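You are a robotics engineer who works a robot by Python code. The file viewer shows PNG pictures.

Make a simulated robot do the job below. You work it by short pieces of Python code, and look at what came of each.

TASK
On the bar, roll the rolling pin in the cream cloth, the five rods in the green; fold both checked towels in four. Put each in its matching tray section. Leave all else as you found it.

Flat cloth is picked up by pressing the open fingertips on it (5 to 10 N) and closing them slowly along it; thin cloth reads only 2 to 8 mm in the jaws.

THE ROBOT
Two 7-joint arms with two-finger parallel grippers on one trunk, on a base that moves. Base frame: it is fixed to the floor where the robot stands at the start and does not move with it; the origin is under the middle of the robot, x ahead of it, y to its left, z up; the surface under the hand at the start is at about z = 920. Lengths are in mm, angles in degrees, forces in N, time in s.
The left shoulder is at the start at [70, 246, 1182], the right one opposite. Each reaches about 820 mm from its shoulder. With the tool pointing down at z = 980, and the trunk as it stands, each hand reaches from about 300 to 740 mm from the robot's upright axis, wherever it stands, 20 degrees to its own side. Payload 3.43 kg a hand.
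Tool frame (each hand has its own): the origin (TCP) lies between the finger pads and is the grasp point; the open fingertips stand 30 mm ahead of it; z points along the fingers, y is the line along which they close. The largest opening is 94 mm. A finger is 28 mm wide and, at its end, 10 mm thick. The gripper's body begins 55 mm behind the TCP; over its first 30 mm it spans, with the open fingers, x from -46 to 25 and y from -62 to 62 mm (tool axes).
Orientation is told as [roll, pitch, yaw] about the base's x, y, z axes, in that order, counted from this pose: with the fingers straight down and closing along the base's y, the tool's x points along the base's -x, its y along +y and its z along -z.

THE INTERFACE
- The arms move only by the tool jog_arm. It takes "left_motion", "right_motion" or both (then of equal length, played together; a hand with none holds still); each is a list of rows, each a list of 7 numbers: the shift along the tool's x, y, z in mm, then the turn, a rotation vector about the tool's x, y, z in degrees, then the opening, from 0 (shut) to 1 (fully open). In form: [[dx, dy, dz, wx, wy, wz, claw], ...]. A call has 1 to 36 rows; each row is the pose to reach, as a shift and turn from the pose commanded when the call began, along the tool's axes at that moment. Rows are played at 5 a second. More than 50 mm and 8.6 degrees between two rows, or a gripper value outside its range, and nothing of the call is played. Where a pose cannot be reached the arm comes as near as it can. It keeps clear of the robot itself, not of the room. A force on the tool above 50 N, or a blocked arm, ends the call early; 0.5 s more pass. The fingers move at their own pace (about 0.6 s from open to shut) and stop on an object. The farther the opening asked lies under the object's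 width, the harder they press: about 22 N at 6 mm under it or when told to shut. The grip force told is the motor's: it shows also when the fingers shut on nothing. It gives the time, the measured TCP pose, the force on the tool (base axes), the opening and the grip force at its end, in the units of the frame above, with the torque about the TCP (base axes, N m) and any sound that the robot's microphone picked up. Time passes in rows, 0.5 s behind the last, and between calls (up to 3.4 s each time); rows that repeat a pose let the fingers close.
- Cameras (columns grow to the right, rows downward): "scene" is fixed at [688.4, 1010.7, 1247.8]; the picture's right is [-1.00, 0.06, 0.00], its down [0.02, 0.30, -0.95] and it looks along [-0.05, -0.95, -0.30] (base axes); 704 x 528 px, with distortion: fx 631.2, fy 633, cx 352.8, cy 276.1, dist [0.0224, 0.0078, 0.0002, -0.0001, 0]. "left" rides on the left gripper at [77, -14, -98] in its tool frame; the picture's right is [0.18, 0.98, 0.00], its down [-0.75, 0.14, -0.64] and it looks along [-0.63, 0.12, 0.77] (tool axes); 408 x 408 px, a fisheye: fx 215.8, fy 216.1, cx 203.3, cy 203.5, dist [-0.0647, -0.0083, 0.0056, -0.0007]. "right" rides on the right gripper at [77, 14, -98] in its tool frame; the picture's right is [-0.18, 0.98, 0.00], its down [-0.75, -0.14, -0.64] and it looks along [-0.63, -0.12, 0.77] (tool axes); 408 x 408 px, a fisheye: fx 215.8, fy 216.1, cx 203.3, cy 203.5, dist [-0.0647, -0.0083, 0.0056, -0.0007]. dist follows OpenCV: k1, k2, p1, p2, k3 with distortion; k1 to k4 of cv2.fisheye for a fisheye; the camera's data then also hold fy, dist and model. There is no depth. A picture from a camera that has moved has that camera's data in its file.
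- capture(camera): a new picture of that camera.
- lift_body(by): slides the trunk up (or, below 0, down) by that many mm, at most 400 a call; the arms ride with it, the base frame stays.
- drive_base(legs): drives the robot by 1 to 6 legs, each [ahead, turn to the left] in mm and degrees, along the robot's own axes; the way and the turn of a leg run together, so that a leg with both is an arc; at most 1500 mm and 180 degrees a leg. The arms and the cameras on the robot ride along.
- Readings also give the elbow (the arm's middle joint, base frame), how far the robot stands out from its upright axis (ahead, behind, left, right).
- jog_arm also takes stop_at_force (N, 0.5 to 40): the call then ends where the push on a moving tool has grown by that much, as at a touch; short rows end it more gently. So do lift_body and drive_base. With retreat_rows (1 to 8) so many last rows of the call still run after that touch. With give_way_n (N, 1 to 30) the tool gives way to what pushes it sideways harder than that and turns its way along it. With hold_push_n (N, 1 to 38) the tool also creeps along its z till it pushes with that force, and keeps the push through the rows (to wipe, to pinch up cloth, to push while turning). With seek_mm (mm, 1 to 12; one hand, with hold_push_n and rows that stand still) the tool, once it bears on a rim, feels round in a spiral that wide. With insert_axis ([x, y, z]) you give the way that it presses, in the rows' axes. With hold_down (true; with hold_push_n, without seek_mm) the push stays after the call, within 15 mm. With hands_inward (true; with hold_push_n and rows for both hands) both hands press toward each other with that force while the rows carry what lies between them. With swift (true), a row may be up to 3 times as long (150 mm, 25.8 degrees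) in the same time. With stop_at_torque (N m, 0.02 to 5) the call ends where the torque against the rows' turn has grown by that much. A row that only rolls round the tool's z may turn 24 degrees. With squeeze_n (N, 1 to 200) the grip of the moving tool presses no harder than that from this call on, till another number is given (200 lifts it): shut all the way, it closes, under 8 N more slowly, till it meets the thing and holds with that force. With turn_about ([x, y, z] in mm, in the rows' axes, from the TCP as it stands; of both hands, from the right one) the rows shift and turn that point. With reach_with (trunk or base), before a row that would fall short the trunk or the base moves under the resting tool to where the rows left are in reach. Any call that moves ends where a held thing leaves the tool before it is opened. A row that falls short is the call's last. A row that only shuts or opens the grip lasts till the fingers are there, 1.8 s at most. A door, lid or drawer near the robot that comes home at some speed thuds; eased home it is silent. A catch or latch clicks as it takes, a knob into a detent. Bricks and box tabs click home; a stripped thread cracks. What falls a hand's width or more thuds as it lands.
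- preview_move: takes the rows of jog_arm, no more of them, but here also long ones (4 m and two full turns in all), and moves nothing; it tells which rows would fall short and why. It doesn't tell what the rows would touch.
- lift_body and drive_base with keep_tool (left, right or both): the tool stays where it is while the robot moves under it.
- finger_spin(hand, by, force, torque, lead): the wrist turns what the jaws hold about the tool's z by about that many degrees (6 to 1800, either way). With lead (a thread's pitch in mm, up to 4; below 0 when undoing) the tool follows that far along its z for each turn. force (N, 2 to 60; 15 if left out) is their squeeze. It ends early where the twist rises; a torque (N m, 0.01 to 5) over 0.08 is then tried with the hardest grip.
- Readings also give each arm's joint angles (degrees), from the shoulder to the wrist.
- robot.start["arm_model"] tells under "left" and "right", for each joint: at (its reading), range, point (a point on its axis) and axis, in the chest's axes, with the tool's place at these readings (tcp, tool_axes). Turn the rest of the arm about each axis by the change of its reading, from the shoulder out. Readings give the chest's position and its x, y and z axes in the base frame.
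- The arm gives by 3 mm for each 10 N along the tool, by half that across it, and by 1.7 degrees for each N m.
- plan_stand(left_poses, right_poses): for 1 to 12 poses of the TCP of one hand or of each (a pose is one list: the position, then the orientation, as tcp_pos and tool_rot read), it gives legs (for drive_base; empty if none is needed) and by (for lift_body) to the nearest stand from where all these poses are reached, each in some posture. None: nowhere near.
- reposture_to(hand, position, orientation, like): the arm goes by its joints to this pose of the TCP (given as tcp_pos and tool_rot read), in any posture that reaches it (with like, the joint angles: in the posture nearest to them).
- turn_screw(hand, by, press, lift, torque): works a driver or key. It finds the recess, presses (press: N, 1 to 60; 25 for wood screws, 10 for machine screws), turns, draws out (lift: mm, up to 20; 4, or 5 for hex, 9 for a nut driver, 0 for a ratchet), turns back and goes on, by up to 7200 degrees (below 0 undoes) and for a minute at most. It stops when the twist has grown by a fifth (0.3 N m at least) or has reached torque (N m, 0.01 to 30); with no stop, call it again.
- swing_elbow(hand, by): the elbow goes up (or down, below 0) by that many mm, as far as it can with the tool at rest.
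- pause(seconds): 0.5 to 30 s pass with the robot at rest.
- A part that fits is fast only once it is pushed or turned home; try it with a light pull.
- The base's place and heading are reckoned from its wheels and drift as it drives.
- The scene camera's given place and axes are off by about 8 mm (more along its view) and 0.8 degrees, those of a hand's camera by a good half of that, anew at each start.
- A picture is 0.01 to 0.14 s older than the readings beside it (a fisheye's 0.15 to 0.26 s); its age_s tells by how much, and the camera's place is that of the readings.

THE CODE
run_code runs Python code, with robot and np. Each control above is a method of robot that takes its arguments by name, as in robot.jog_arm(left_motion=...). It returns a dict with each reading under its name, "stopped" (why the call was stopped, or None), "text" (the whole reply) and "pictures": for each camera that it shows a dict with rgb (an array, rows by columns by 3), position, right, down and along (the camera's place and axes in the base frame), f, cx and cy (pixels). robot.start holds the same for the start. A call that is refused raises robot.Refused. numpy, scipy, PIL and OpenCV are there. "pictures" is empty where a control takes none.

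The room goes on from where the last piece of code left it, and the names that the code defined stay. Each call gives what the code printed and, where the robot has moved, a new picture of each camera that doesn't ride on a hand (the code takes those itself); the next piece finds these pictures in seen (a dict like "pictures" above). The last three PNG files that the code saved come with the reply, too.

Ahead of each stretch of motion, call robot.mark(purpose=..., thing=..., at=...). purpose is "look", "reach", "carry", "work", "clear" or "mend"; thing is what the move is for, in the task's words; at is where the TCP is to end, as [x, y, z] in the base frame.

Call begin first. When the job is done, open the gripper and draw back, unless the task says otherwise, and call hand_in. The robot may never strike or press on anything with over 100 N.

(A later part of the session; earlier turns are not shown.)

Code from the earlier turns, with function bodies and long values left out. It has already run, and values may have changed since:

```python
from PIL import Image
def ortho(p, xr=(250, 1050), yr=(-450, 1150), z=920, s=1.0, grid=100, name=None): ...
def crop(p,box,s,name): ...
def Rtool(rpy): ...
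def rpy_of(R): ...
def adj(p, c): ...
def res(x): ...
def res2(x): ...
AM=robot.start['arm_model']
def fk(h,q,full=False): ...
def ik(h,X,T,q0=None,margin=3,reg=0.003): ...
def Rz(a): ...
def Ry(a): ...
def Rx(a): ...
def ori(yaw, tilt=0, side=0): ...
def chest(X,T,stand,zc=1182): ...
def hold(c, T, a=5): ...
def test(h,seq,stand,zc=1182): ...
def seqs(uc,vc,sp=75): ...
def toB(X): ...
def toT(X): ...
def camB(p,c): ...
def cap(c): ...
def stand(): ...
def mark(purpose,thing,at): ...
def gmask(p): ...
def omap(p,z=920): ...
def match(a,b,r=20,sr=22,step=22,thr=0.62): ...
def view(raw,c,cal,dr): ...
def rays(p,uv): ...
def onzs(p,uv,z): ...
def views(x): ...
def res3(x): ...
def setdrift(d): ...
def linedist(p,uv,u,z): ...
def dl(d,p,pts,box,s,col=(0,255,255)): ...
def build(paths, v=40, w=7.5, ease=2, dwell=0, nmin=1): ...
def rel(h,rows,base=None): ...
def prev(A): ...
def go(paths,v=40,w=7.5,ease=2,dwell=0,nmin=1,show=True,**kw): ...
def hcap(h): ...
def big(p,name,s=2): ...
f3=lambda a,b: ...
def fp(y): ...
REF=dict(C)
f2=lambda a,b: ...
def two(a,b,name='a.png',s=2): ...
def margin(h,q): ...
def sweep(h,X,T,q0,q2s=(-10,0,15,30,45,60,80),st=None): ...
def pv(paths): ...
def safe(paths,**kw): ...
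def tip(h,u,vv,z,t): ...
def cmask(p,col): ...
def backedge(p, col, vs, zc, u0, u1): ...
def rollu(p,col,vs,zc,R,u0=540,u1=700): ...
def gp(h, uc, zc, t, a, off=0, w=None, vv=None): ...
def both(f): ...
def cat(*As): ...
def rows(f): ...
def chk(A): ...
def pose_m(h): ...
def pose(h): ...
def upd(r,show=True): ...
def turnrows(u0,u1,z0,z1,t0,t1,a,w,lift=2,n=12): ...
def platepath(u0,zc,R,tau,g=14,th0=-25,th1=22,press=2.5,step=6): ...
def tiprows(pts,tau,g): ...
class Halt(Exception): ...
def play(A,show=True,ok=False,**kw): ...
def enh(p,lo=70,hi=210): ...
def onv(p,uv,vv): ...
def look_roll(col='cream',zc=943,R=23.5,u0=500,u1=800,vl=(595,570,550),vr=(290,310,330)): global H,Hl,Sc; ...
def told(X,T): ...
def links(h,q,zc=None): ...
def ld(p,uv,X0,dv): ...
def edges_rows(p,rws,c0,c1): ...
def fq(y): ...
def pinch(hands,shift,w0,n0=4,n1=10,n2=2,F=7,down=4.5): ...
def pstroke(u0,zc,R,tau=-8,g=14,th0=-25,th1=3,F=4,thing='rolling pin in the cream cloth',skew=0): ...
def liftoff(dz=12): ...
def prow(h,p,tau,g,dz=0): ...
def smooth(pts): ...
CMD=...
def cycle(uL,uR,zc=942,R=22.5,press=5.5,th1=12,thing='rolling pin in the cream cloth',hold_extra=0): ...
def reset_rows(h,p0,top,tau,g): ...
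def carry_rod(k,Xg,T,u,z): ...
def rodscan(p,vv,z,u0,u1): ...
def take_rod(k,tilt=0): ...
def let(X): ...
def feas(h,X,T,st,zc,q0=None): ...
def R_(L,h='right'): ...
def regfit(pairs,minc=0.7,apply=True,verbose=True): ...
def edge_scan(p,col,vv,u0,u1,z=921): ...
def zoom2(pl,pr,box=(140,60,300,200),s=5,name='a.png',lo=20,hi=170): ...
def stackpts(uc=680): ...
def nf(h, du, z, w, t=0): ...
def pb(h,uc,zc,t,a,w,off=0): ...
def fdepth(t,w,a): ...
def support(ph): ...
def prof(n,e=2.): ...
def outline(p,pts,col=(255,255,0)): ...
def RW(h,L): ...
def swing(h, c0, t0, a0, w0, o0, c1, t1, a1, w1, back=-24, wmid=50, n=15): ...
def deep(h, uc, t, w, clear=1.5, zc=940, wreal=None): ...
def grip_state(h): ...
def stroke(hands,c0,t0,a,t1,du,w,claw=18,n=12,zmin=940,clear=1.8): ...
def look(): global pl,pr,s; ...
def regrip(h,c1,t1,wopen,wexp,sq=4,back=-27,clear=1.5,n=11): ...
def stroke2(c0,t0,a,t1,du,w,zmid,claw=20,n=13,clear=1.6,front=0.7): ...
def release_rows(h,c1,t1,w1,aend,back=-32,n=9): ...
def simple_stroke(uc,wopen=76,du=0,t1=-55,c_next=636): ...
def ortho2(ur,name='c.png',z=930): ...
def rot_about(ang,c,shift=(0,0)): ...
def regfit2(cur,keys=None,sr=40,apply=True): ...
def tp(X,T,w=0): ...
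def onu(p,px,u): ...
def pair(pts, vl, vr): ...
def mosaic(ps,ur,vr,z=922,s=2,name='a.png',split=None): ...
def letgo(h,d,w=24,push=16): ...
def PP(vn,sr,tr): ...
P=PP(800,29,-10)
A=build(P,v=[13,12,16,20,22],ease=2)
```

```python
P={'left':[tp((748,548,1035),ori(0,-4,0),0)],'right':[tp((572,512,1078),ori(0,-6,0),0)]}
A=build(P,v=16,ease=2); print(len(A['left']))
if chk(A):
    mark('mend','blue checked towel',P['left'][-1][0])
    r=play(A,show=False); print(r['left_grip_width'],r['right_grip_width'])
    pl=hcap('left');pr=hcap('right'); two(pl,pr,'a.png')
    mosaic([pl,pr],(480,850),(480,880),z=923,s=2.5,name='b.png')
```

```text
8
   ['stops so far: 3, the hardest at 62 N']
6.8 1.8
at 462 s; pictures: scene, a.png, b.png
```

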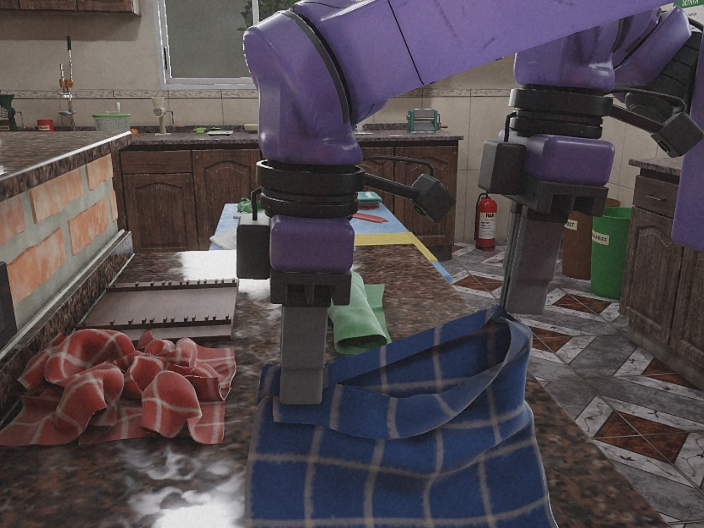

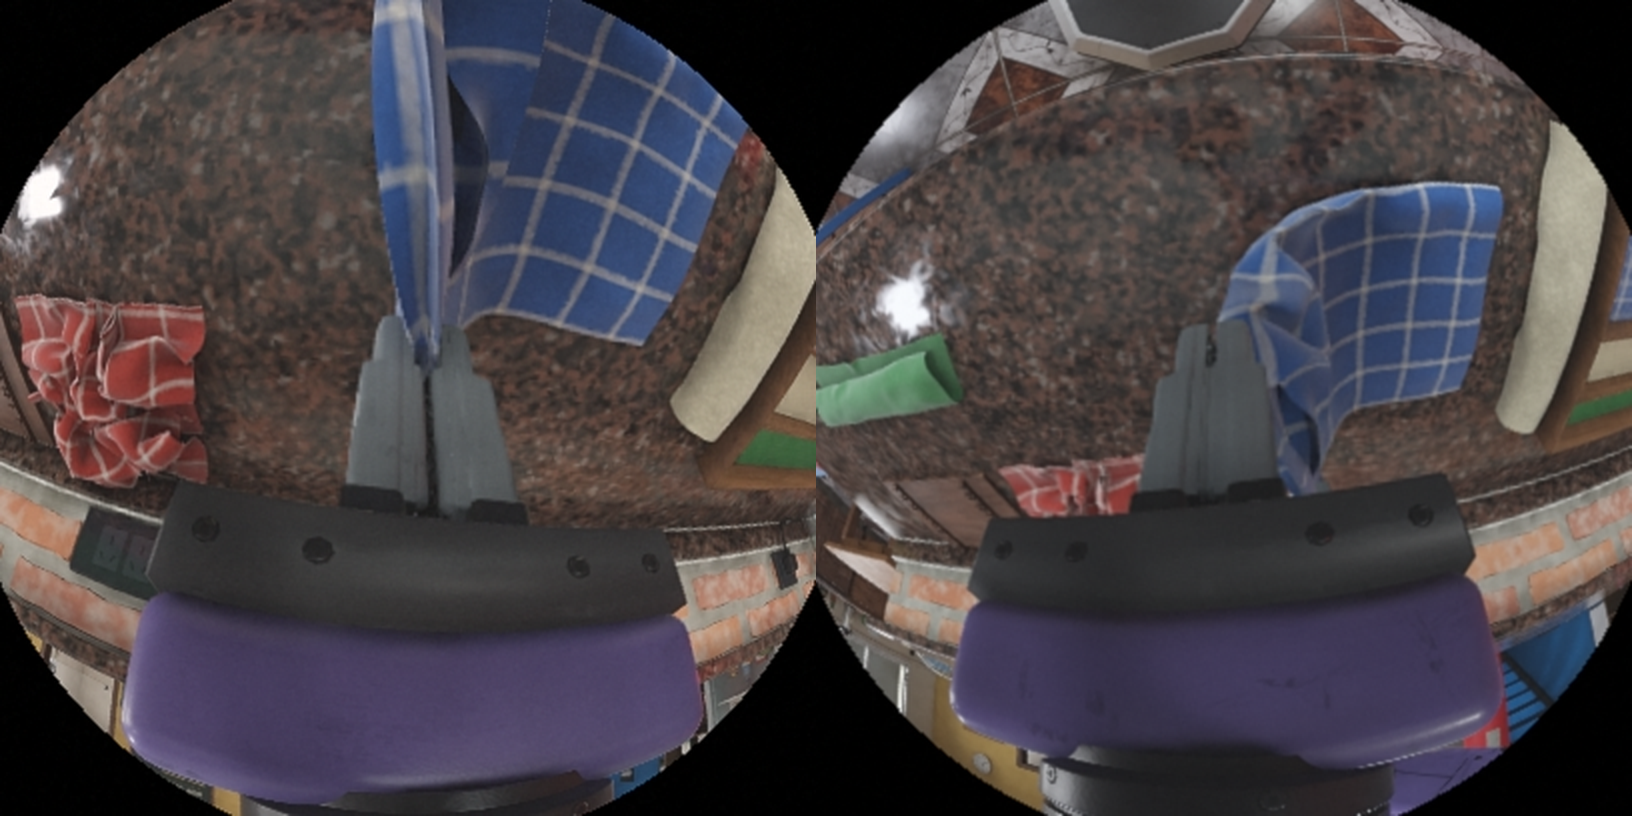

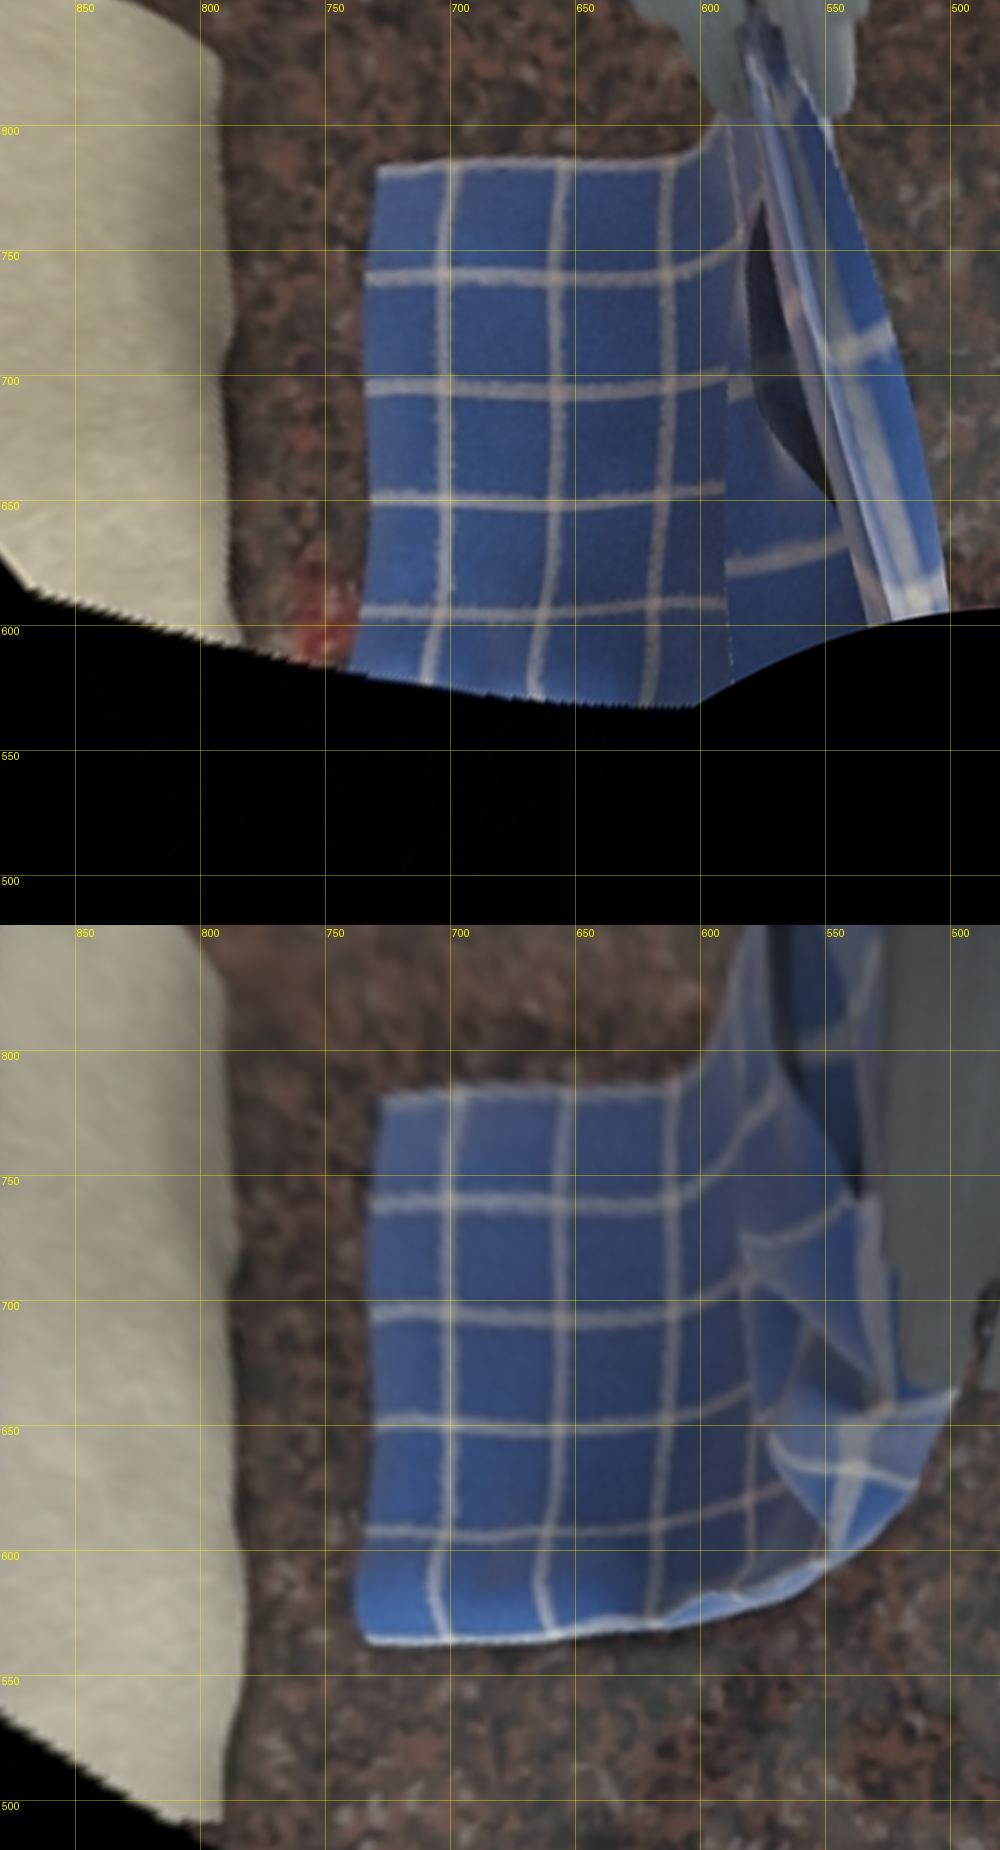

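```python
TF=ori(0,0,0);TN=ori(0,-4,0)
P={'left':[tp((752,562,1003),ori(0,-2),0),tp((755,602,983),TF,0),tp((756,636,955),TF,0),tp((756,651,933),TF,0)],
   'right':[tp((578,548,1040),ori(0,-5),0),tp((582,612,1005),TN,0),tp((583,663,965),TN,0),tp((583,688,937),TN,0)]}
A=build(P,v=[22,24,20,12],ease=2)
Xl,Xr=A['left'][-1][0],A['right'][-1][0]; ev=np.array([0,1.,0])
for wl,wr,dl,dr in [(7,0,0,0),(25,14,4,3),(48,28,14,9),(70,40,25,16),(70,40,32,19)]:
    A['left'].append((Xl+ev*dl,TF,wl/94 if wl>7 else 0)); A['right'].append((Xr+ev*dr,TN,wr/94))
print(len(A['left']))
if chk(A):
    mark('work','blue checked towel',A['left'][-1][0])
    r=play(A,show=False); print(r['left_grip_width'],r['right_grip_width'])
    pl=hcap('left');pr=hcap('right'); two(pl,pr,'a.png')
    mosaic([pl,pr],(520,830),(520,820),z=925,s=3,name='b.png')
```

```text
19
   ['stops so far: 3, the hardest at 62 N']
70.0 39.6
at 466 s; pictures: scene, a.png, b.png
```

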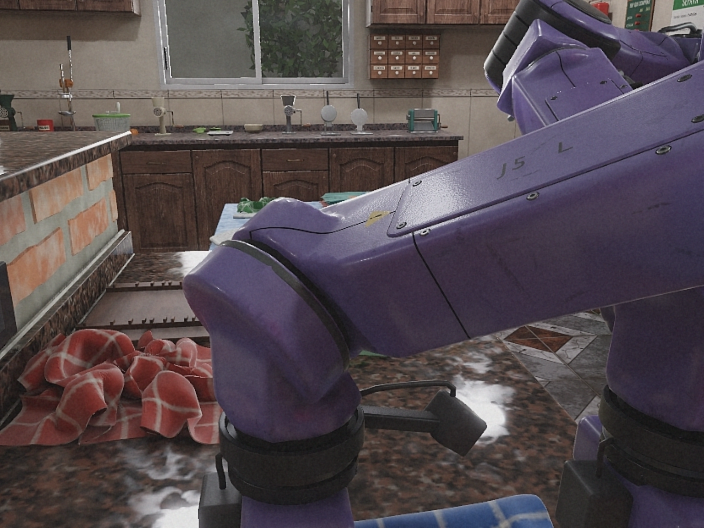

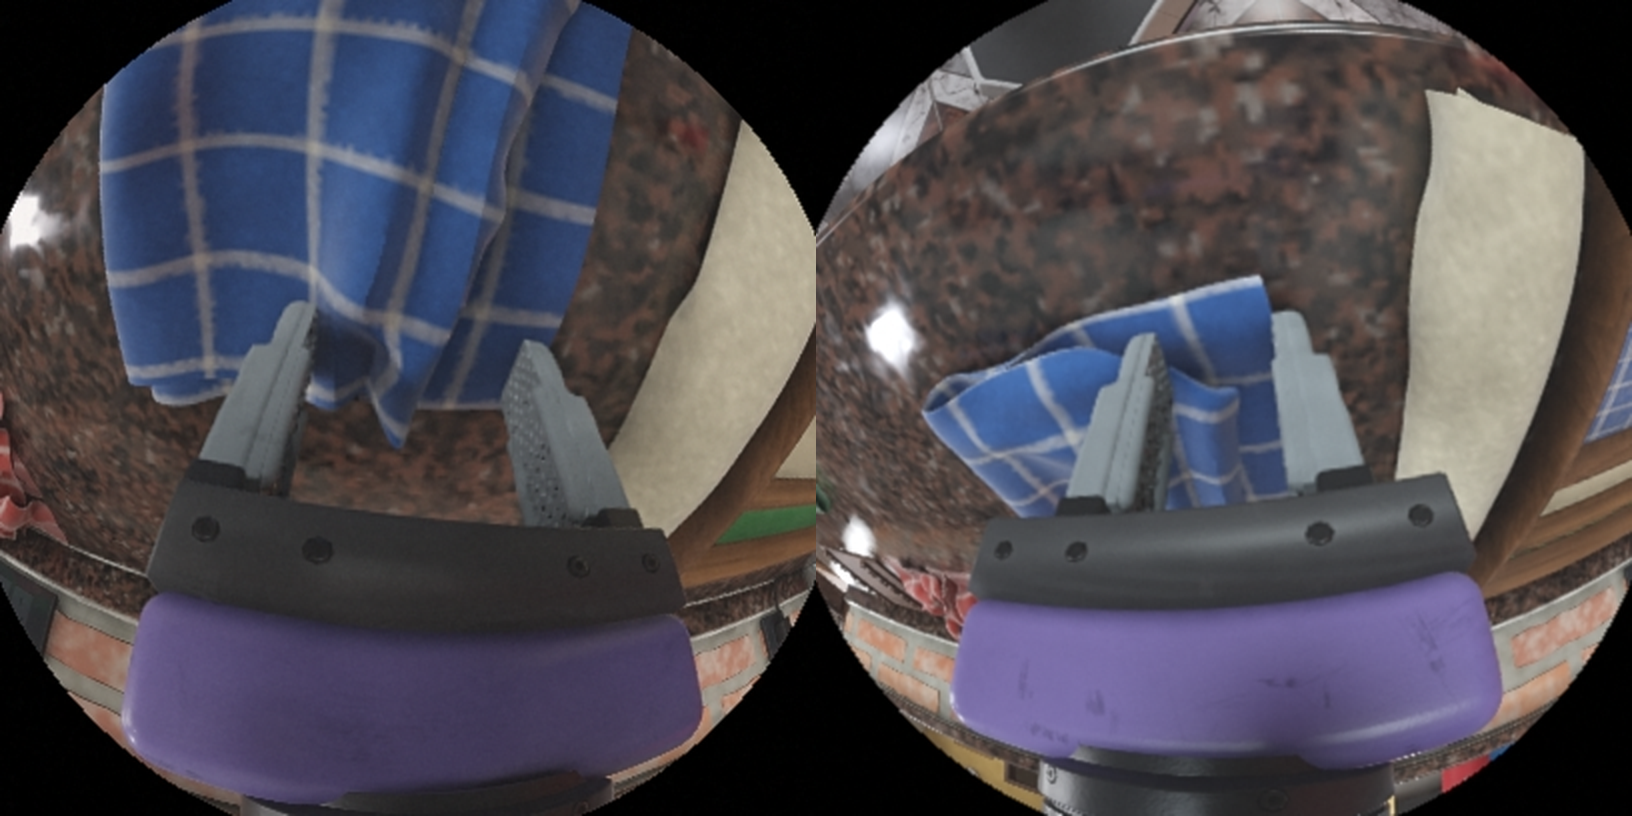

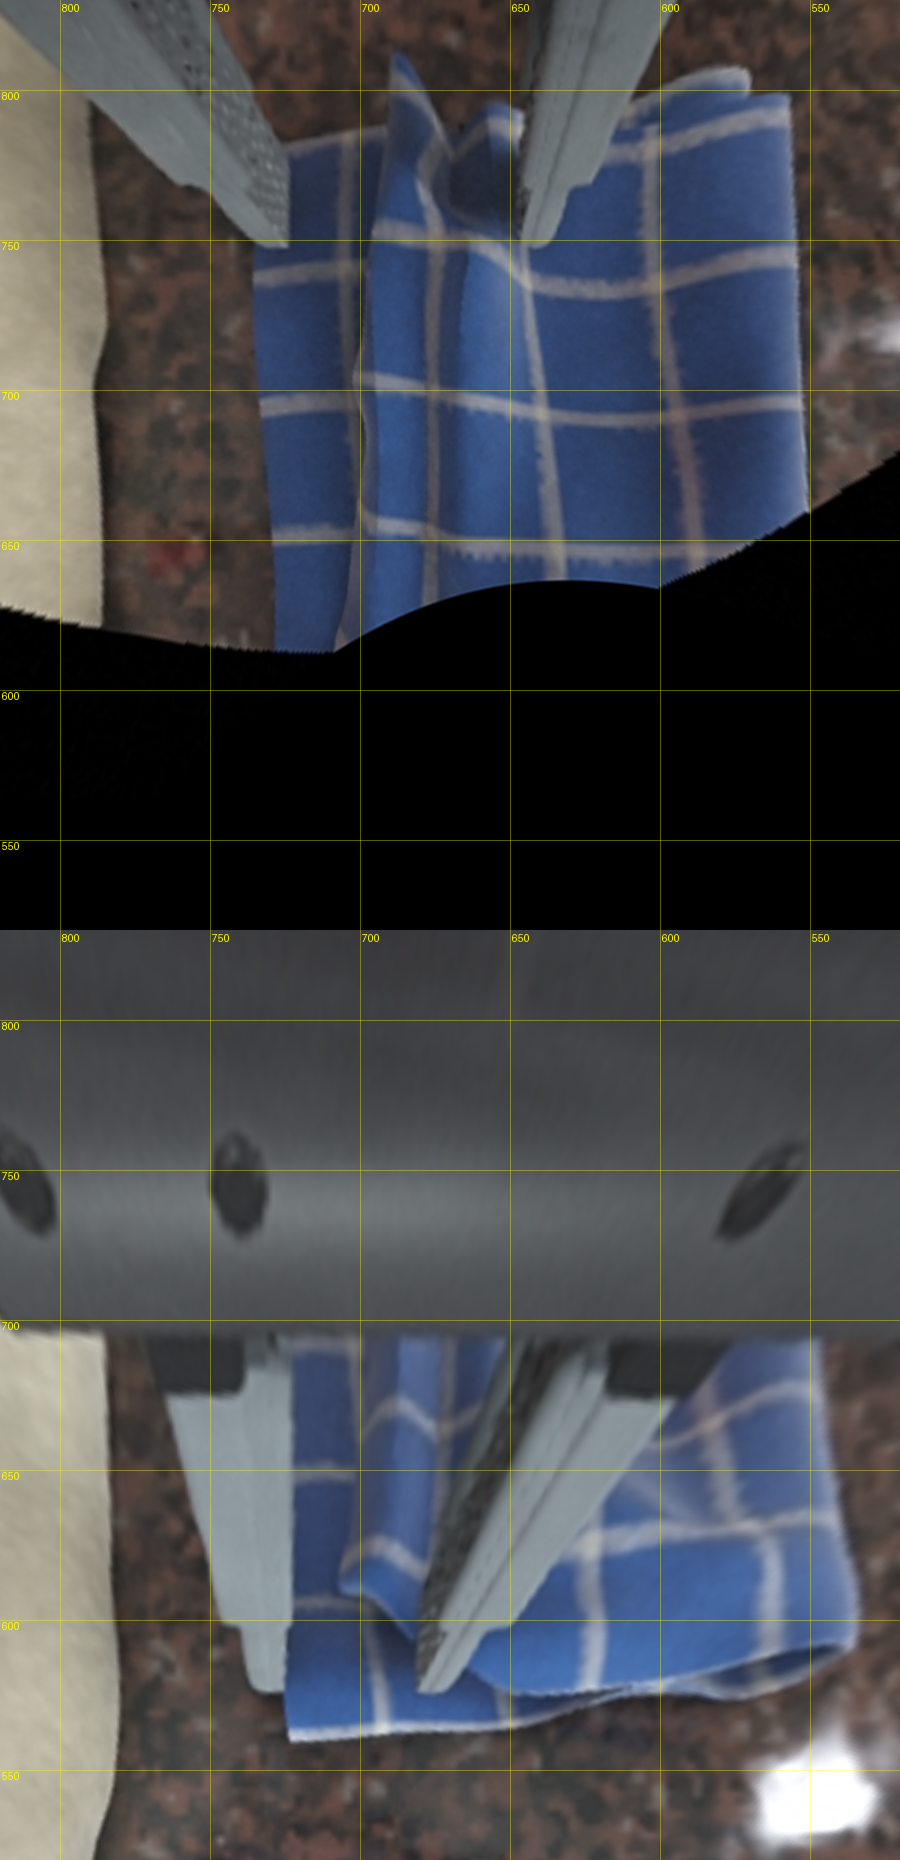

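```python
print(AM['left']['range'])
for hd in (-15,-20,-24):
    st=(173,469,hd); print('heading',hd)
    for nm,h,X,T in [('pinchL','left',(843,392,926),ori(0,-20)),('pinchR','right',(843,215,926),ori(0,-20)),
        ('hangL','left',(560,540,1375),ori(0,-55)),('hangR','right',(560,285,1375),ori(0,-55)),
        ('hangL','left',(560,540,1375),ori(0,-70)),('hangR','right',(560,285,1375),ori(0,-70)),
        ('midL','left',(790,540,1150),ori(0,-30)),('midR','right',(790,285,1150),ori(0,-30)),
        ('endL','left',(565,540,930),ori(0,-10)),('endR','right',(565,285,930),ori(0,-10)),
        ('f2L','left',(745,290,924),ori(0,-8)),('f2hL','left',(745,350,1210),ori(0,-25,-15)),('f2hR','right',(570,350,1180),ori(0,-20)),
        ('gL','left',(658,143,925),ori(90,-12)),('gR','right',(658,9,925),ori(-90,-12)),('gL','left',(658,143,925),ori(-90,-12)),('gR','right',(658,9,925),ori(90,-12))]:
        e,q=feas(h,tp(X,T)[0],T,st,1241); print('  ',nm,round(e,1),np.round(q).astype(int))
ps=cap('scene'); old=REF['S']
crop(old,(0,310,260,470),5,'a.png')
```

```text
[[-66.0, 170.0], [-23.0, 147.0], [-147.0, 147.0], [2.0, 144.0], [-164.0, 164.0], [-164.0, 164.0], [-172.0, 172.0]]
heading -15
   pinchL 0.0 [102   8  48  64 -63 -61  86]
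   pinchR 0.0 [ 90   6  64  44 -62 -63  41]
   hangL 0.0 [ 166   50   81  132  -34 -122  132]
   hangR 0.0 [139  48  97 126 -58 -99  99]
   hangL 10.7 [ 166   48   82  140  -44 -124  140]
   hangR 0.0 [135  53  99 138 -78 -95 106]
   midL 0.0 [129  48  61 108 -69 -88  98]
   midR 0.0 [115  18  72  80 -65 -75  69]
   endL 0.0 [116  48  45 138 -87 -74 126]
   endR 0.0 [111  29  53 119 -79 -64  91]
   f2L 0.0 [ 98  -5  54  55 -48 -75  91]
   f2hL 0.0 [131  24  66  92 -53 -76  97]
   f2hR 0.0 [128  29  81 118 -47 -93 100]
   gL 37.5 [ 76 -19  90  46  38  91 -35]
   gR 0.0 [116  44  34  88 -56 -52 118]
   gL 37.4 [ 76 -19  90  46 -88 -91  19]
   gR 0.0 [102  53  58  88 -68 -66 -55]
heading -20
   pinchL 0.0 [105  16  46  72 -67 -60  91]
   pinchR 0.0 [ 85  -8  65  24 -56 -66  30]
   hangL 0.0 [ 166   54   83  134  -27 -133  140]
   hangR 0.0 [136  43  98 123 -61 -95  96]
   hangL 20.0 [ 148   50  101  140  -19 -160  168]
   hangR 0.0 [132  48  99 135 -82 -91 104]
   midL 0.0 [129  58  62 113 -70 -94 101]
   midR 0.0 [113  10  74  72 -64 -75  64]
   endL 9.6 [151 -15  11 140  42  -3  -3]
   endR 0.0 [110  22  54 114 -76 -63  87]
   f2L 0.0 [103   2  50  65 -48 -70  94]
   f2hL 0.0 [132  31  66  97 -55 -79 101]
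   f2hR 0.0 [126  23  83 113 -48 -92  97]
   gL 67.3 [103 -19  41  51 -26 -58 168]
   gR 0.0 [112  36  38  82 -51 -52 115]
   gL 8.8 [ 77 -19  90  40 -84 -96  21]
   gR 0.0 [ 98  45  62  82 -66 -67 -56]
heading -24
   pinchL 0.0 [108  22  43  78 -69 -59  94]
   pinchR 14.0 [ 80 -18  84  11 -73 -68  24]
   hangL 0.0 [ 166   57   85  136  -19 -142  148]
   hangR 0.0 [134  39  99 121 -63 -93  94]
   hangL 27.1 [ 157   53   94  140  -14 -160  168]
   hangR 0.0 [130  44 100 132 -84 -88 102]
   midL 0.0 [133  65  59 117 -70 -97 103]
   midR 0.0 [112   3  75  66 -63 -75  61]
   endL 26.3 [150 -15   6 140  42  -6  -1]
   endR 0.0 [108  18  57 110 -75 -64  84]
   f2L 0.0 [105   8  48  72 -49 -67  96]
   f2hL 0.0 [135  37  63 102 -56 -80 104]
   f2hR 0.0 [124  19  85 110 -49 -92  94]
   gL 56.7 [108 -19  33  56 -17 -55 168]
   gR 0.0 [109  29  41  76 -48 -54 113]
   gL 0.0 [ 88 -15  69  45 -64 -87  22]
   gR 0.0 [ 94  38  67  76 -65 -69 -58]
at 466 s; pictures: a.png
```

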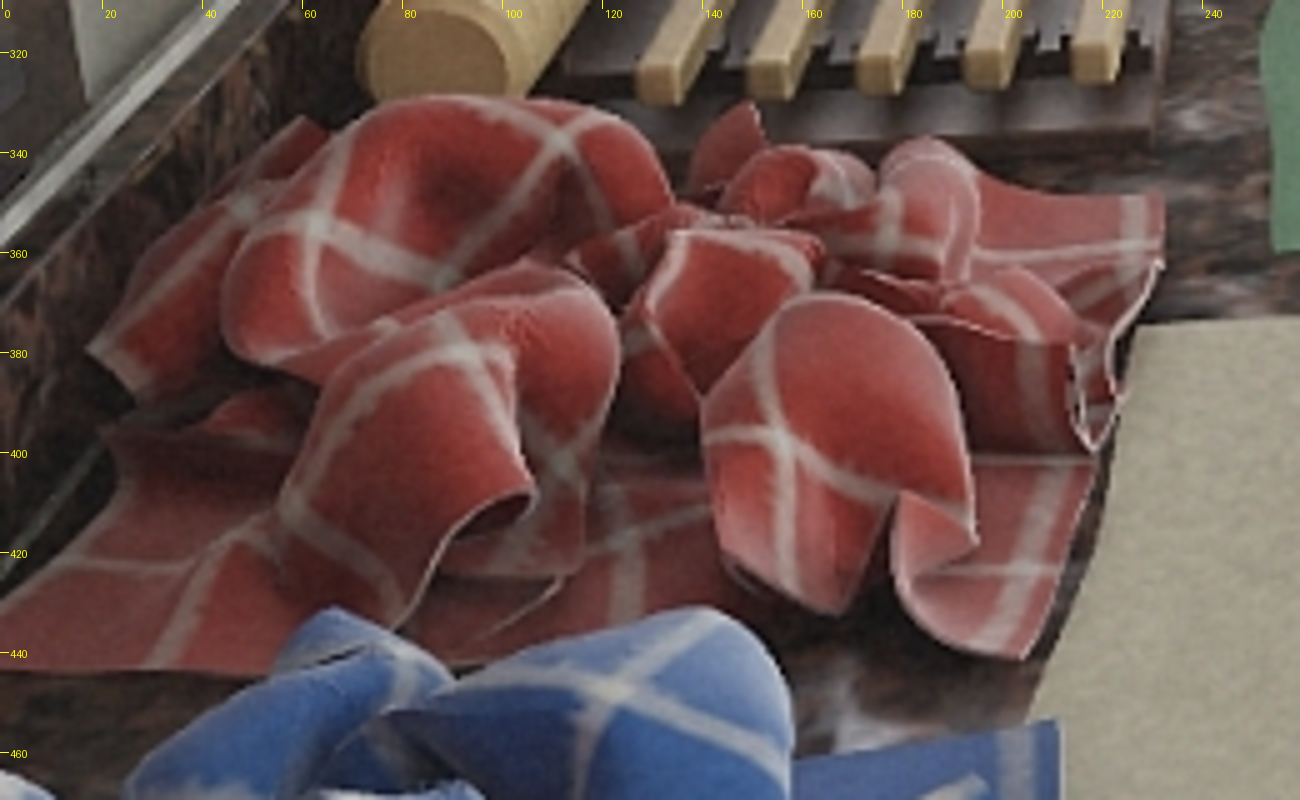

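```python
ang=22.3
TLp=Rz(ang)@ori(0,0); TRp=Rz(ang)@ori(0,-12)
P={'left':[((756,682,1015),TF,70),((754,660,1060),Rz(10)@ori(0,0),50),((751,632,1080),TLp,40)],
   'right':[((585,704,1020),TN,40),((625,560,1085),Rz(10)@ori(0,-8),40),((803,453,1080),TRp,40)]}
A=build(P,v=[25,40,42],ease=2); print(len(A['left']))
if chk(A):
    mark('clear','blue checked towel',(751,632,1080))
    r=play(A,show=False)
    pl=hcap('left');pr=hcap('right'); REF['L7']=pl; REF['R7']=pr
    two(pl,pr,'a.png')
    mosaic([pl],(520,830),(520,820),z=925,s=3,name='b.png')
```

```text
14
   ['stops so far: 3, the hardest at 62 N']
at 470 s; pictures: scene, a.png, b.png
```

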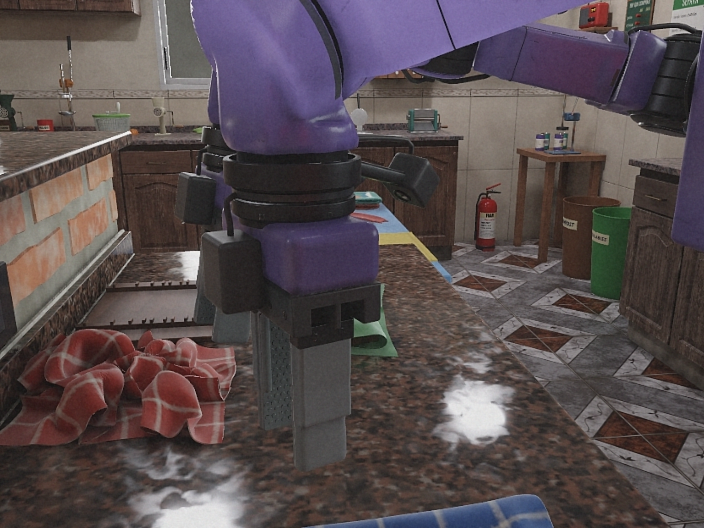

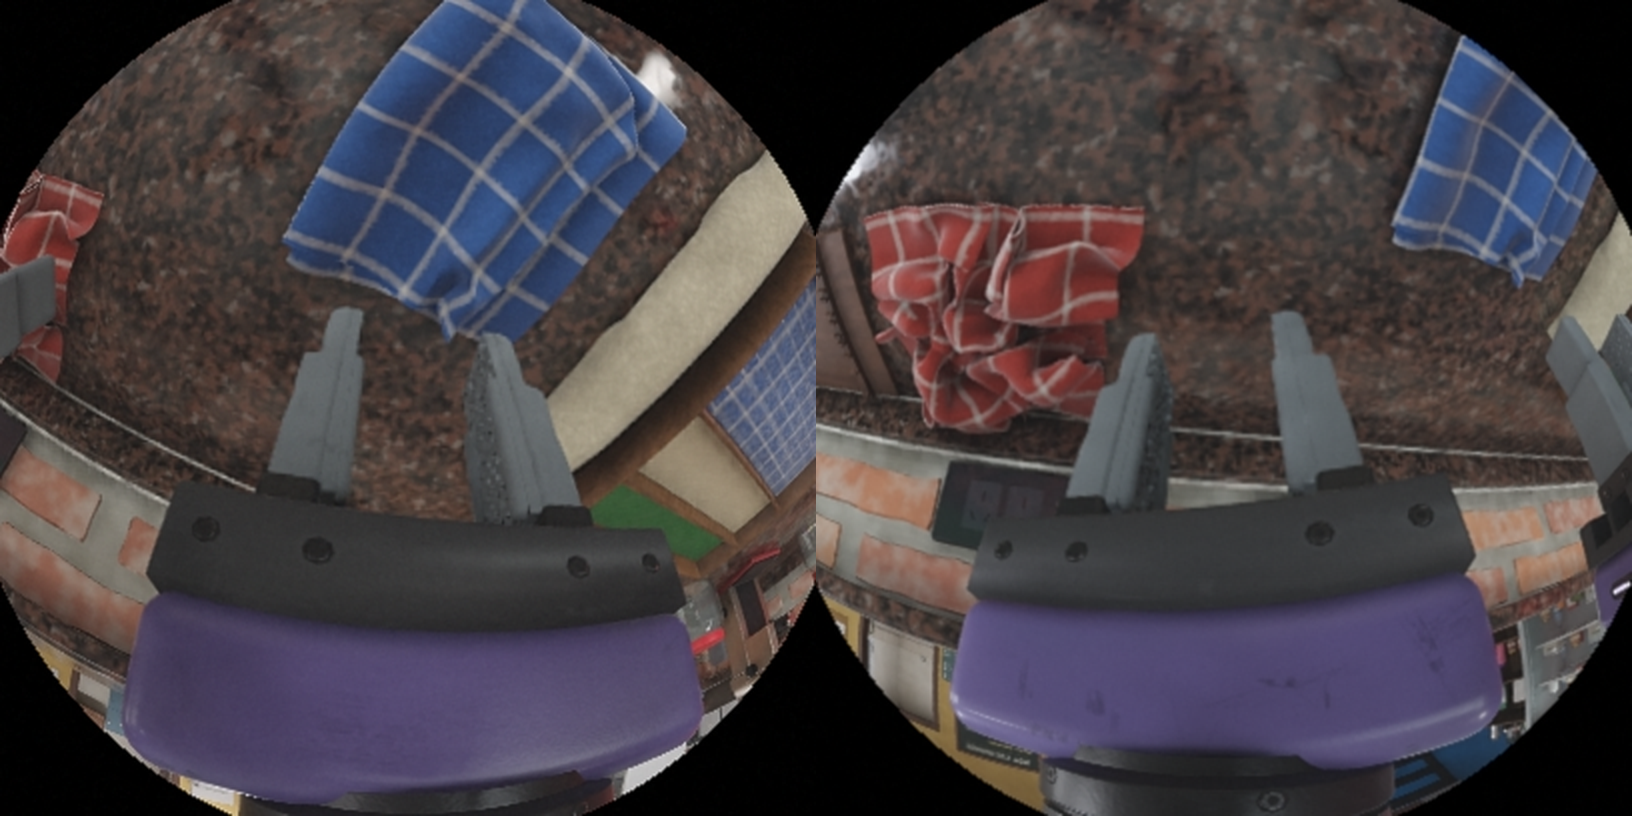

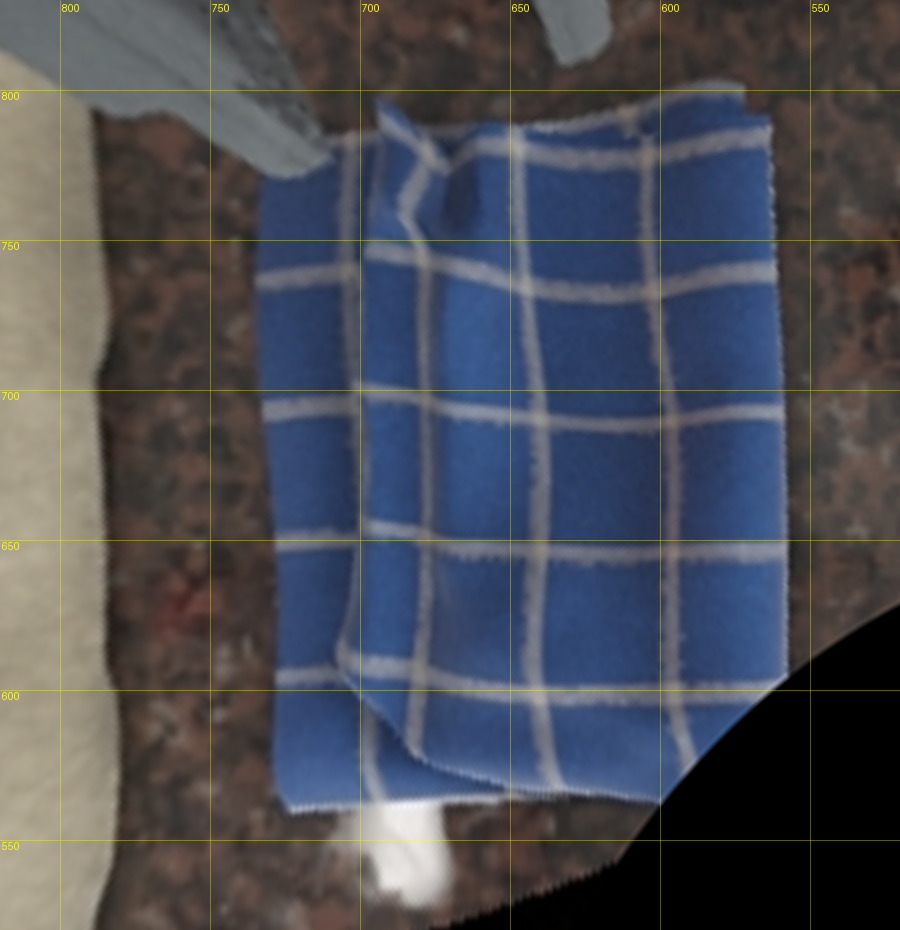

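```python
mark('reach','red checked towel',(770,400,1080))
r=upd(robot.drive_base(legs=[[0,-23.2]]))
CMD['left']=None;CMD['right']=None
rot_about(0.9,stand())
pl=hcap('left');pr=hcap('right')
regfit2([pl,pr],keys=['L0','L3','L4','L5','R1','R2','R5','L7','R7'],sr=25)
pl=hcap('left');pr=hcap('right')
two(pl,pr,'a.png')
mosaic([pl,pr],(780,960),(150,460),z=922,s=4,name='b.png')
print(pose('left'),pose('right'))
```

```text
t 472.0 stopped: None stand [174.2 469.3 -16.8] chest z 1240.8
  left [ 767.9  381.3 1080.7] z [ 0.01  0.   -1.  ] y [0.03 1.   0.  ] w 39.2 gf 0.0 F [-0.6, -0.5, 0.5] q [115  15  55  70 -31 -88  84]
  right [ 742.9  195.9 1079.6] z [ 0.21 -0.   -0.98] y [0.04 1.   0.  ] w 39.6 gf 0.0 F [-0.1, -1.0, -0.6] q [105  23  71  74 -55 -85  60]
   ['stops so far: 3, the hardest at 62 N']
L3 left 61 [-2.6  2.2] [714. 385.]
L3 right 51 [-0.5  0.1] [739. 373.]
L4 left 53 [-0.1  3.6] [679. 413.]
L4 right 35 [1.6 1.7] [731. 191.]
L5 left 46 [0.2 2.3] [697. 426.]
L5 right 33 [ 2.9 -0.3] [759. 385.]
R1 left 5 [-2.4  3.4] [820. 738.]
R5 left 49 [-1.7  5.1] [687. 468.]
R5 right 9 [1.7 1.1] [705. 243.]
L7 left 14 [0.  3.3] [713. 486.]
L7 right 31 [2.4 1.1] [816. 464.]
R7 left 43 [-1.7  3.9] [748. 471.]
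R7 right 45 [0.8 1.9] [770. 399.]
corr [ 1.   -3.75  0.12] res med [1.26 1.19] 475
drift [27.3  -4.29  1.18] [174.3 465.9 -15.7]
(array([ 769.46,  388.47, 1080.7 ]), array([[-1.  ,  0.01,  0.01],
       [ 0.01,  1.  ,  0.  ],
       [-0.01,  0.  , -1.  ]])) (array([ 747.69,  202.6 , 1079.6 ]), array([[-0.98,  0.02,  0.21],
       [ 0.02,  1.  , -0.  ],
       [-0.21,  0.  , -0.98]]))
at 472 s; pictures: scene, a.png, b.png
```

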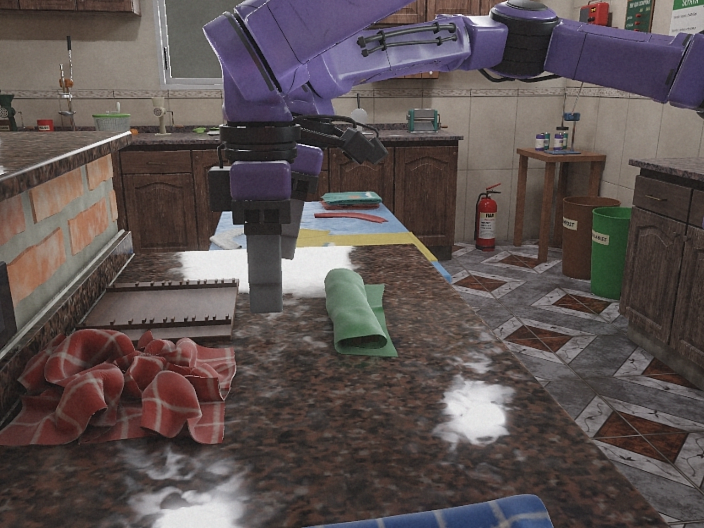

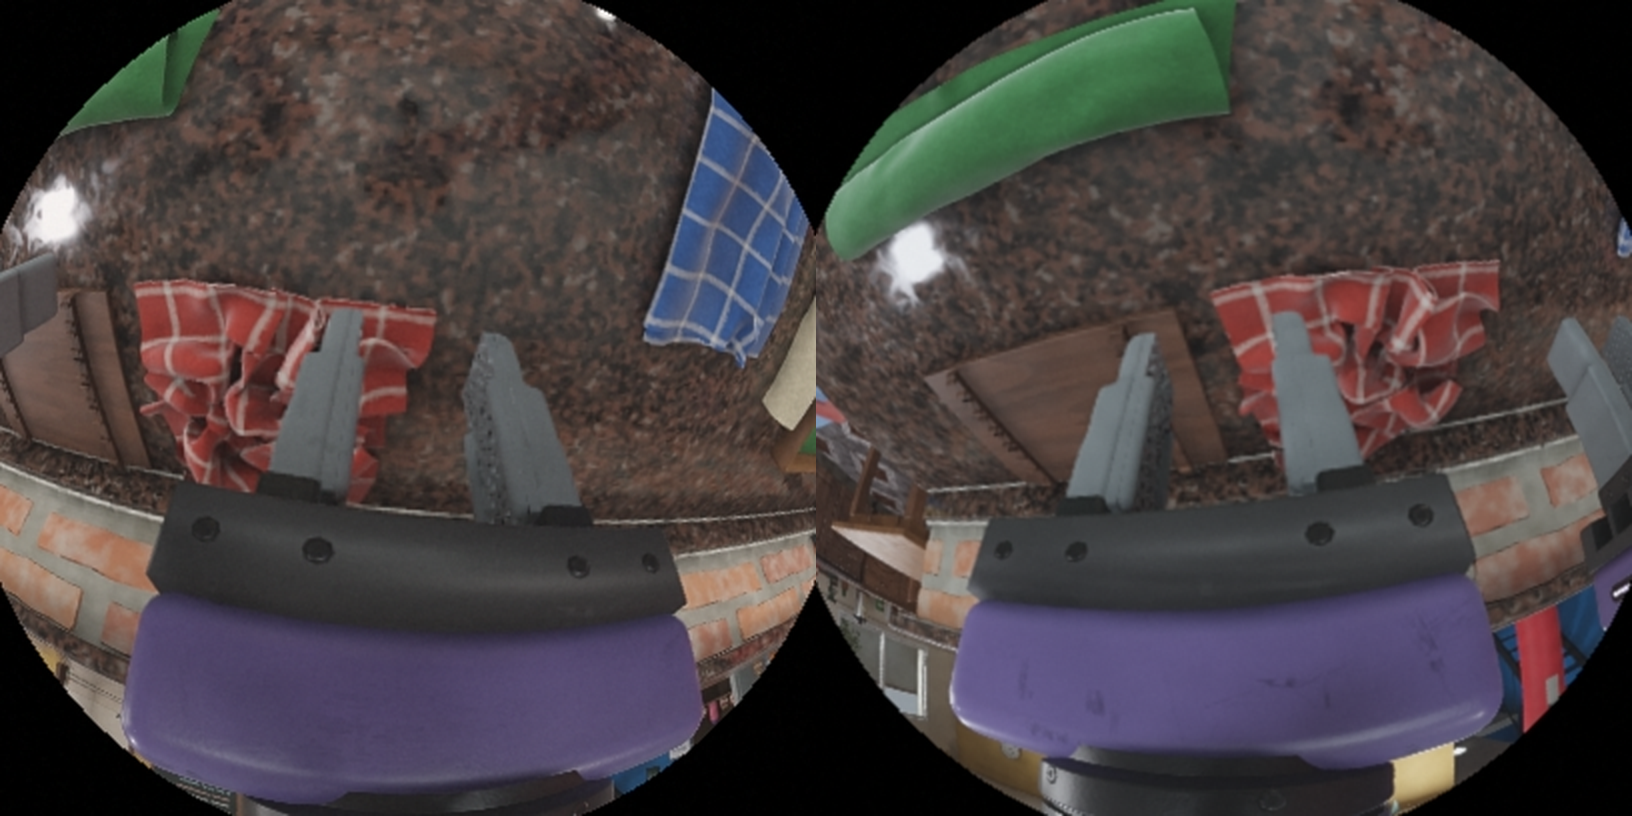

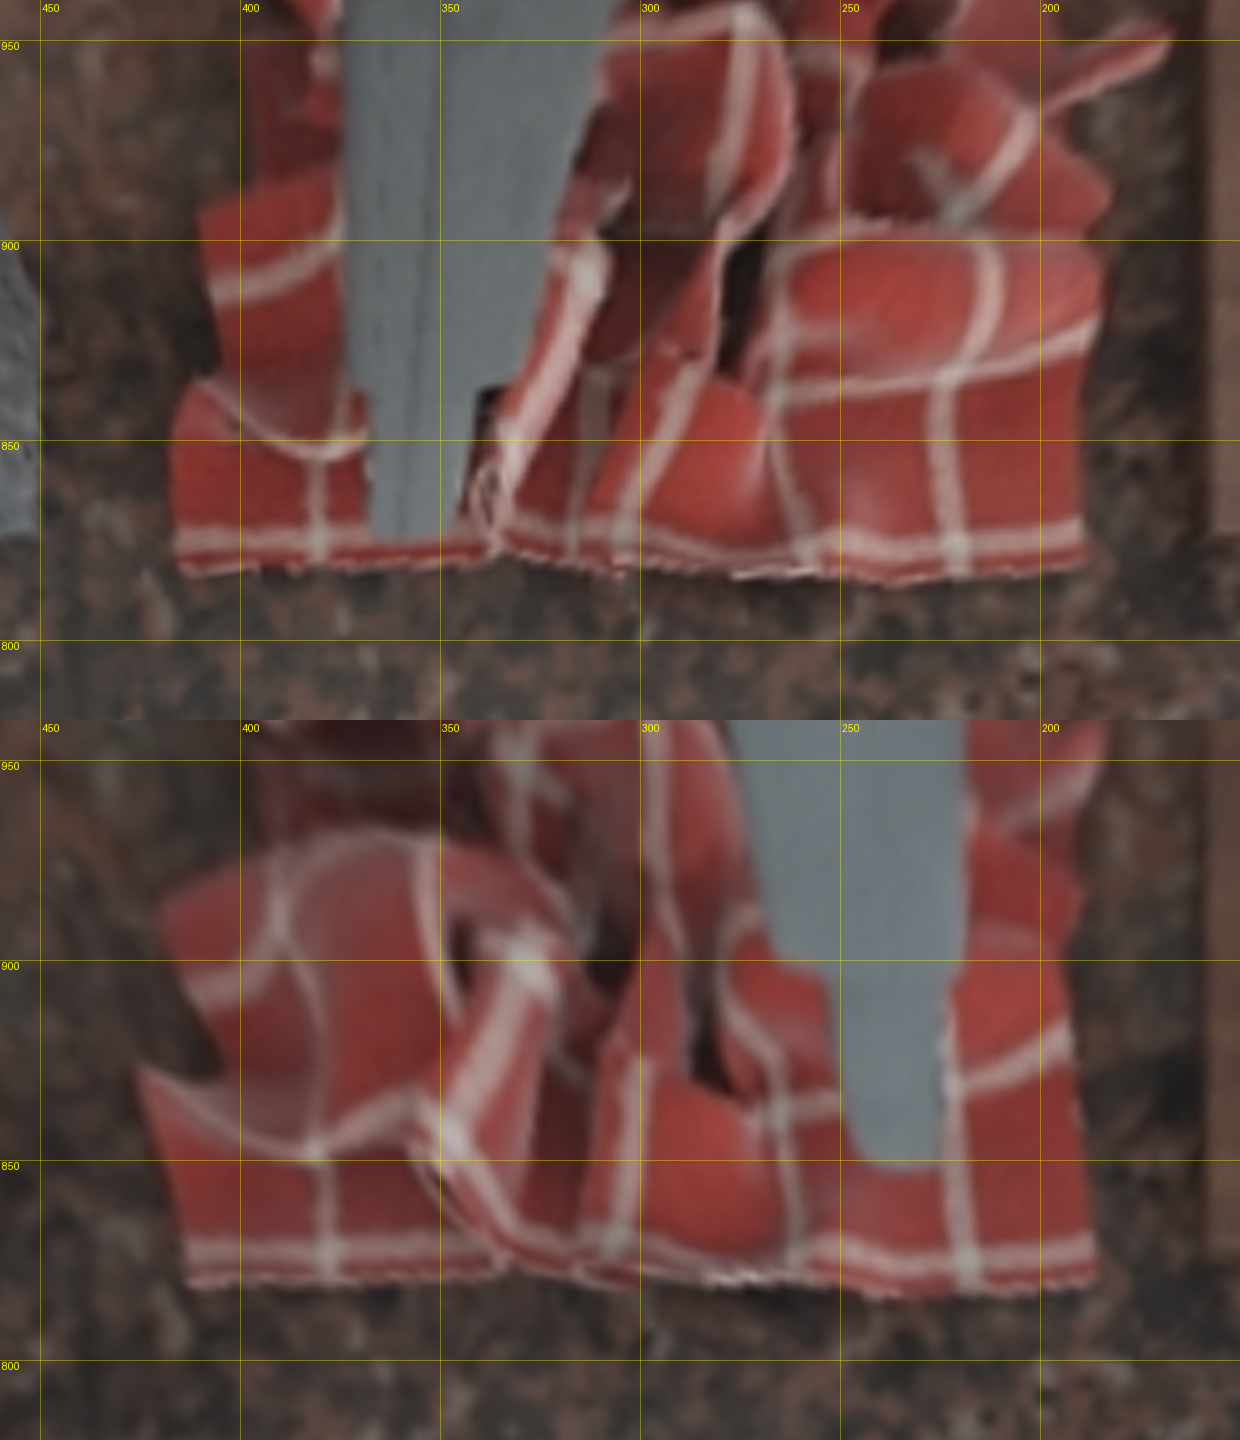

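```python
TL_=ori(0,0);TR_=ori(0,-12)
P={'left':[tp((806,385,965),TL_,34),tp((817,385,927.5),TL_,34)],'right':[tp((818,213,965),TR_,34),tp((835,214,930.5),TR_,34)]}
A=build(P,v=[30,14],ease=1); print(len(A['left']))
if chk(A):
    mark('reach','red checked towel',P['left'][-1][0])
    r=play(A,show=False); print(r['left_ft_force'],r['right_ft_force'])
    pl=hcap('left');pr=hcap('right'); two(pl,pr,'a.png')
    a=ortho(pl,(780,880),(330,440),z=922,s=6,grid=20); b=ortho(pr,(780,880),(160,270),z=922,s=6,grid=20)
    W=Image.new('RGB',(a.width*2,a.height)); W.paste(a,(0,0)); W.paste(b,(a.width,0)); W.save('b.png')
```

```text
8
   ['stops so far: 3, the hardest at 62 N']
[-1.0, -0.9, 1.0] [0.0, -0.9, 0.4]
at 474 s; pictures: scene, a.png, b.png
```

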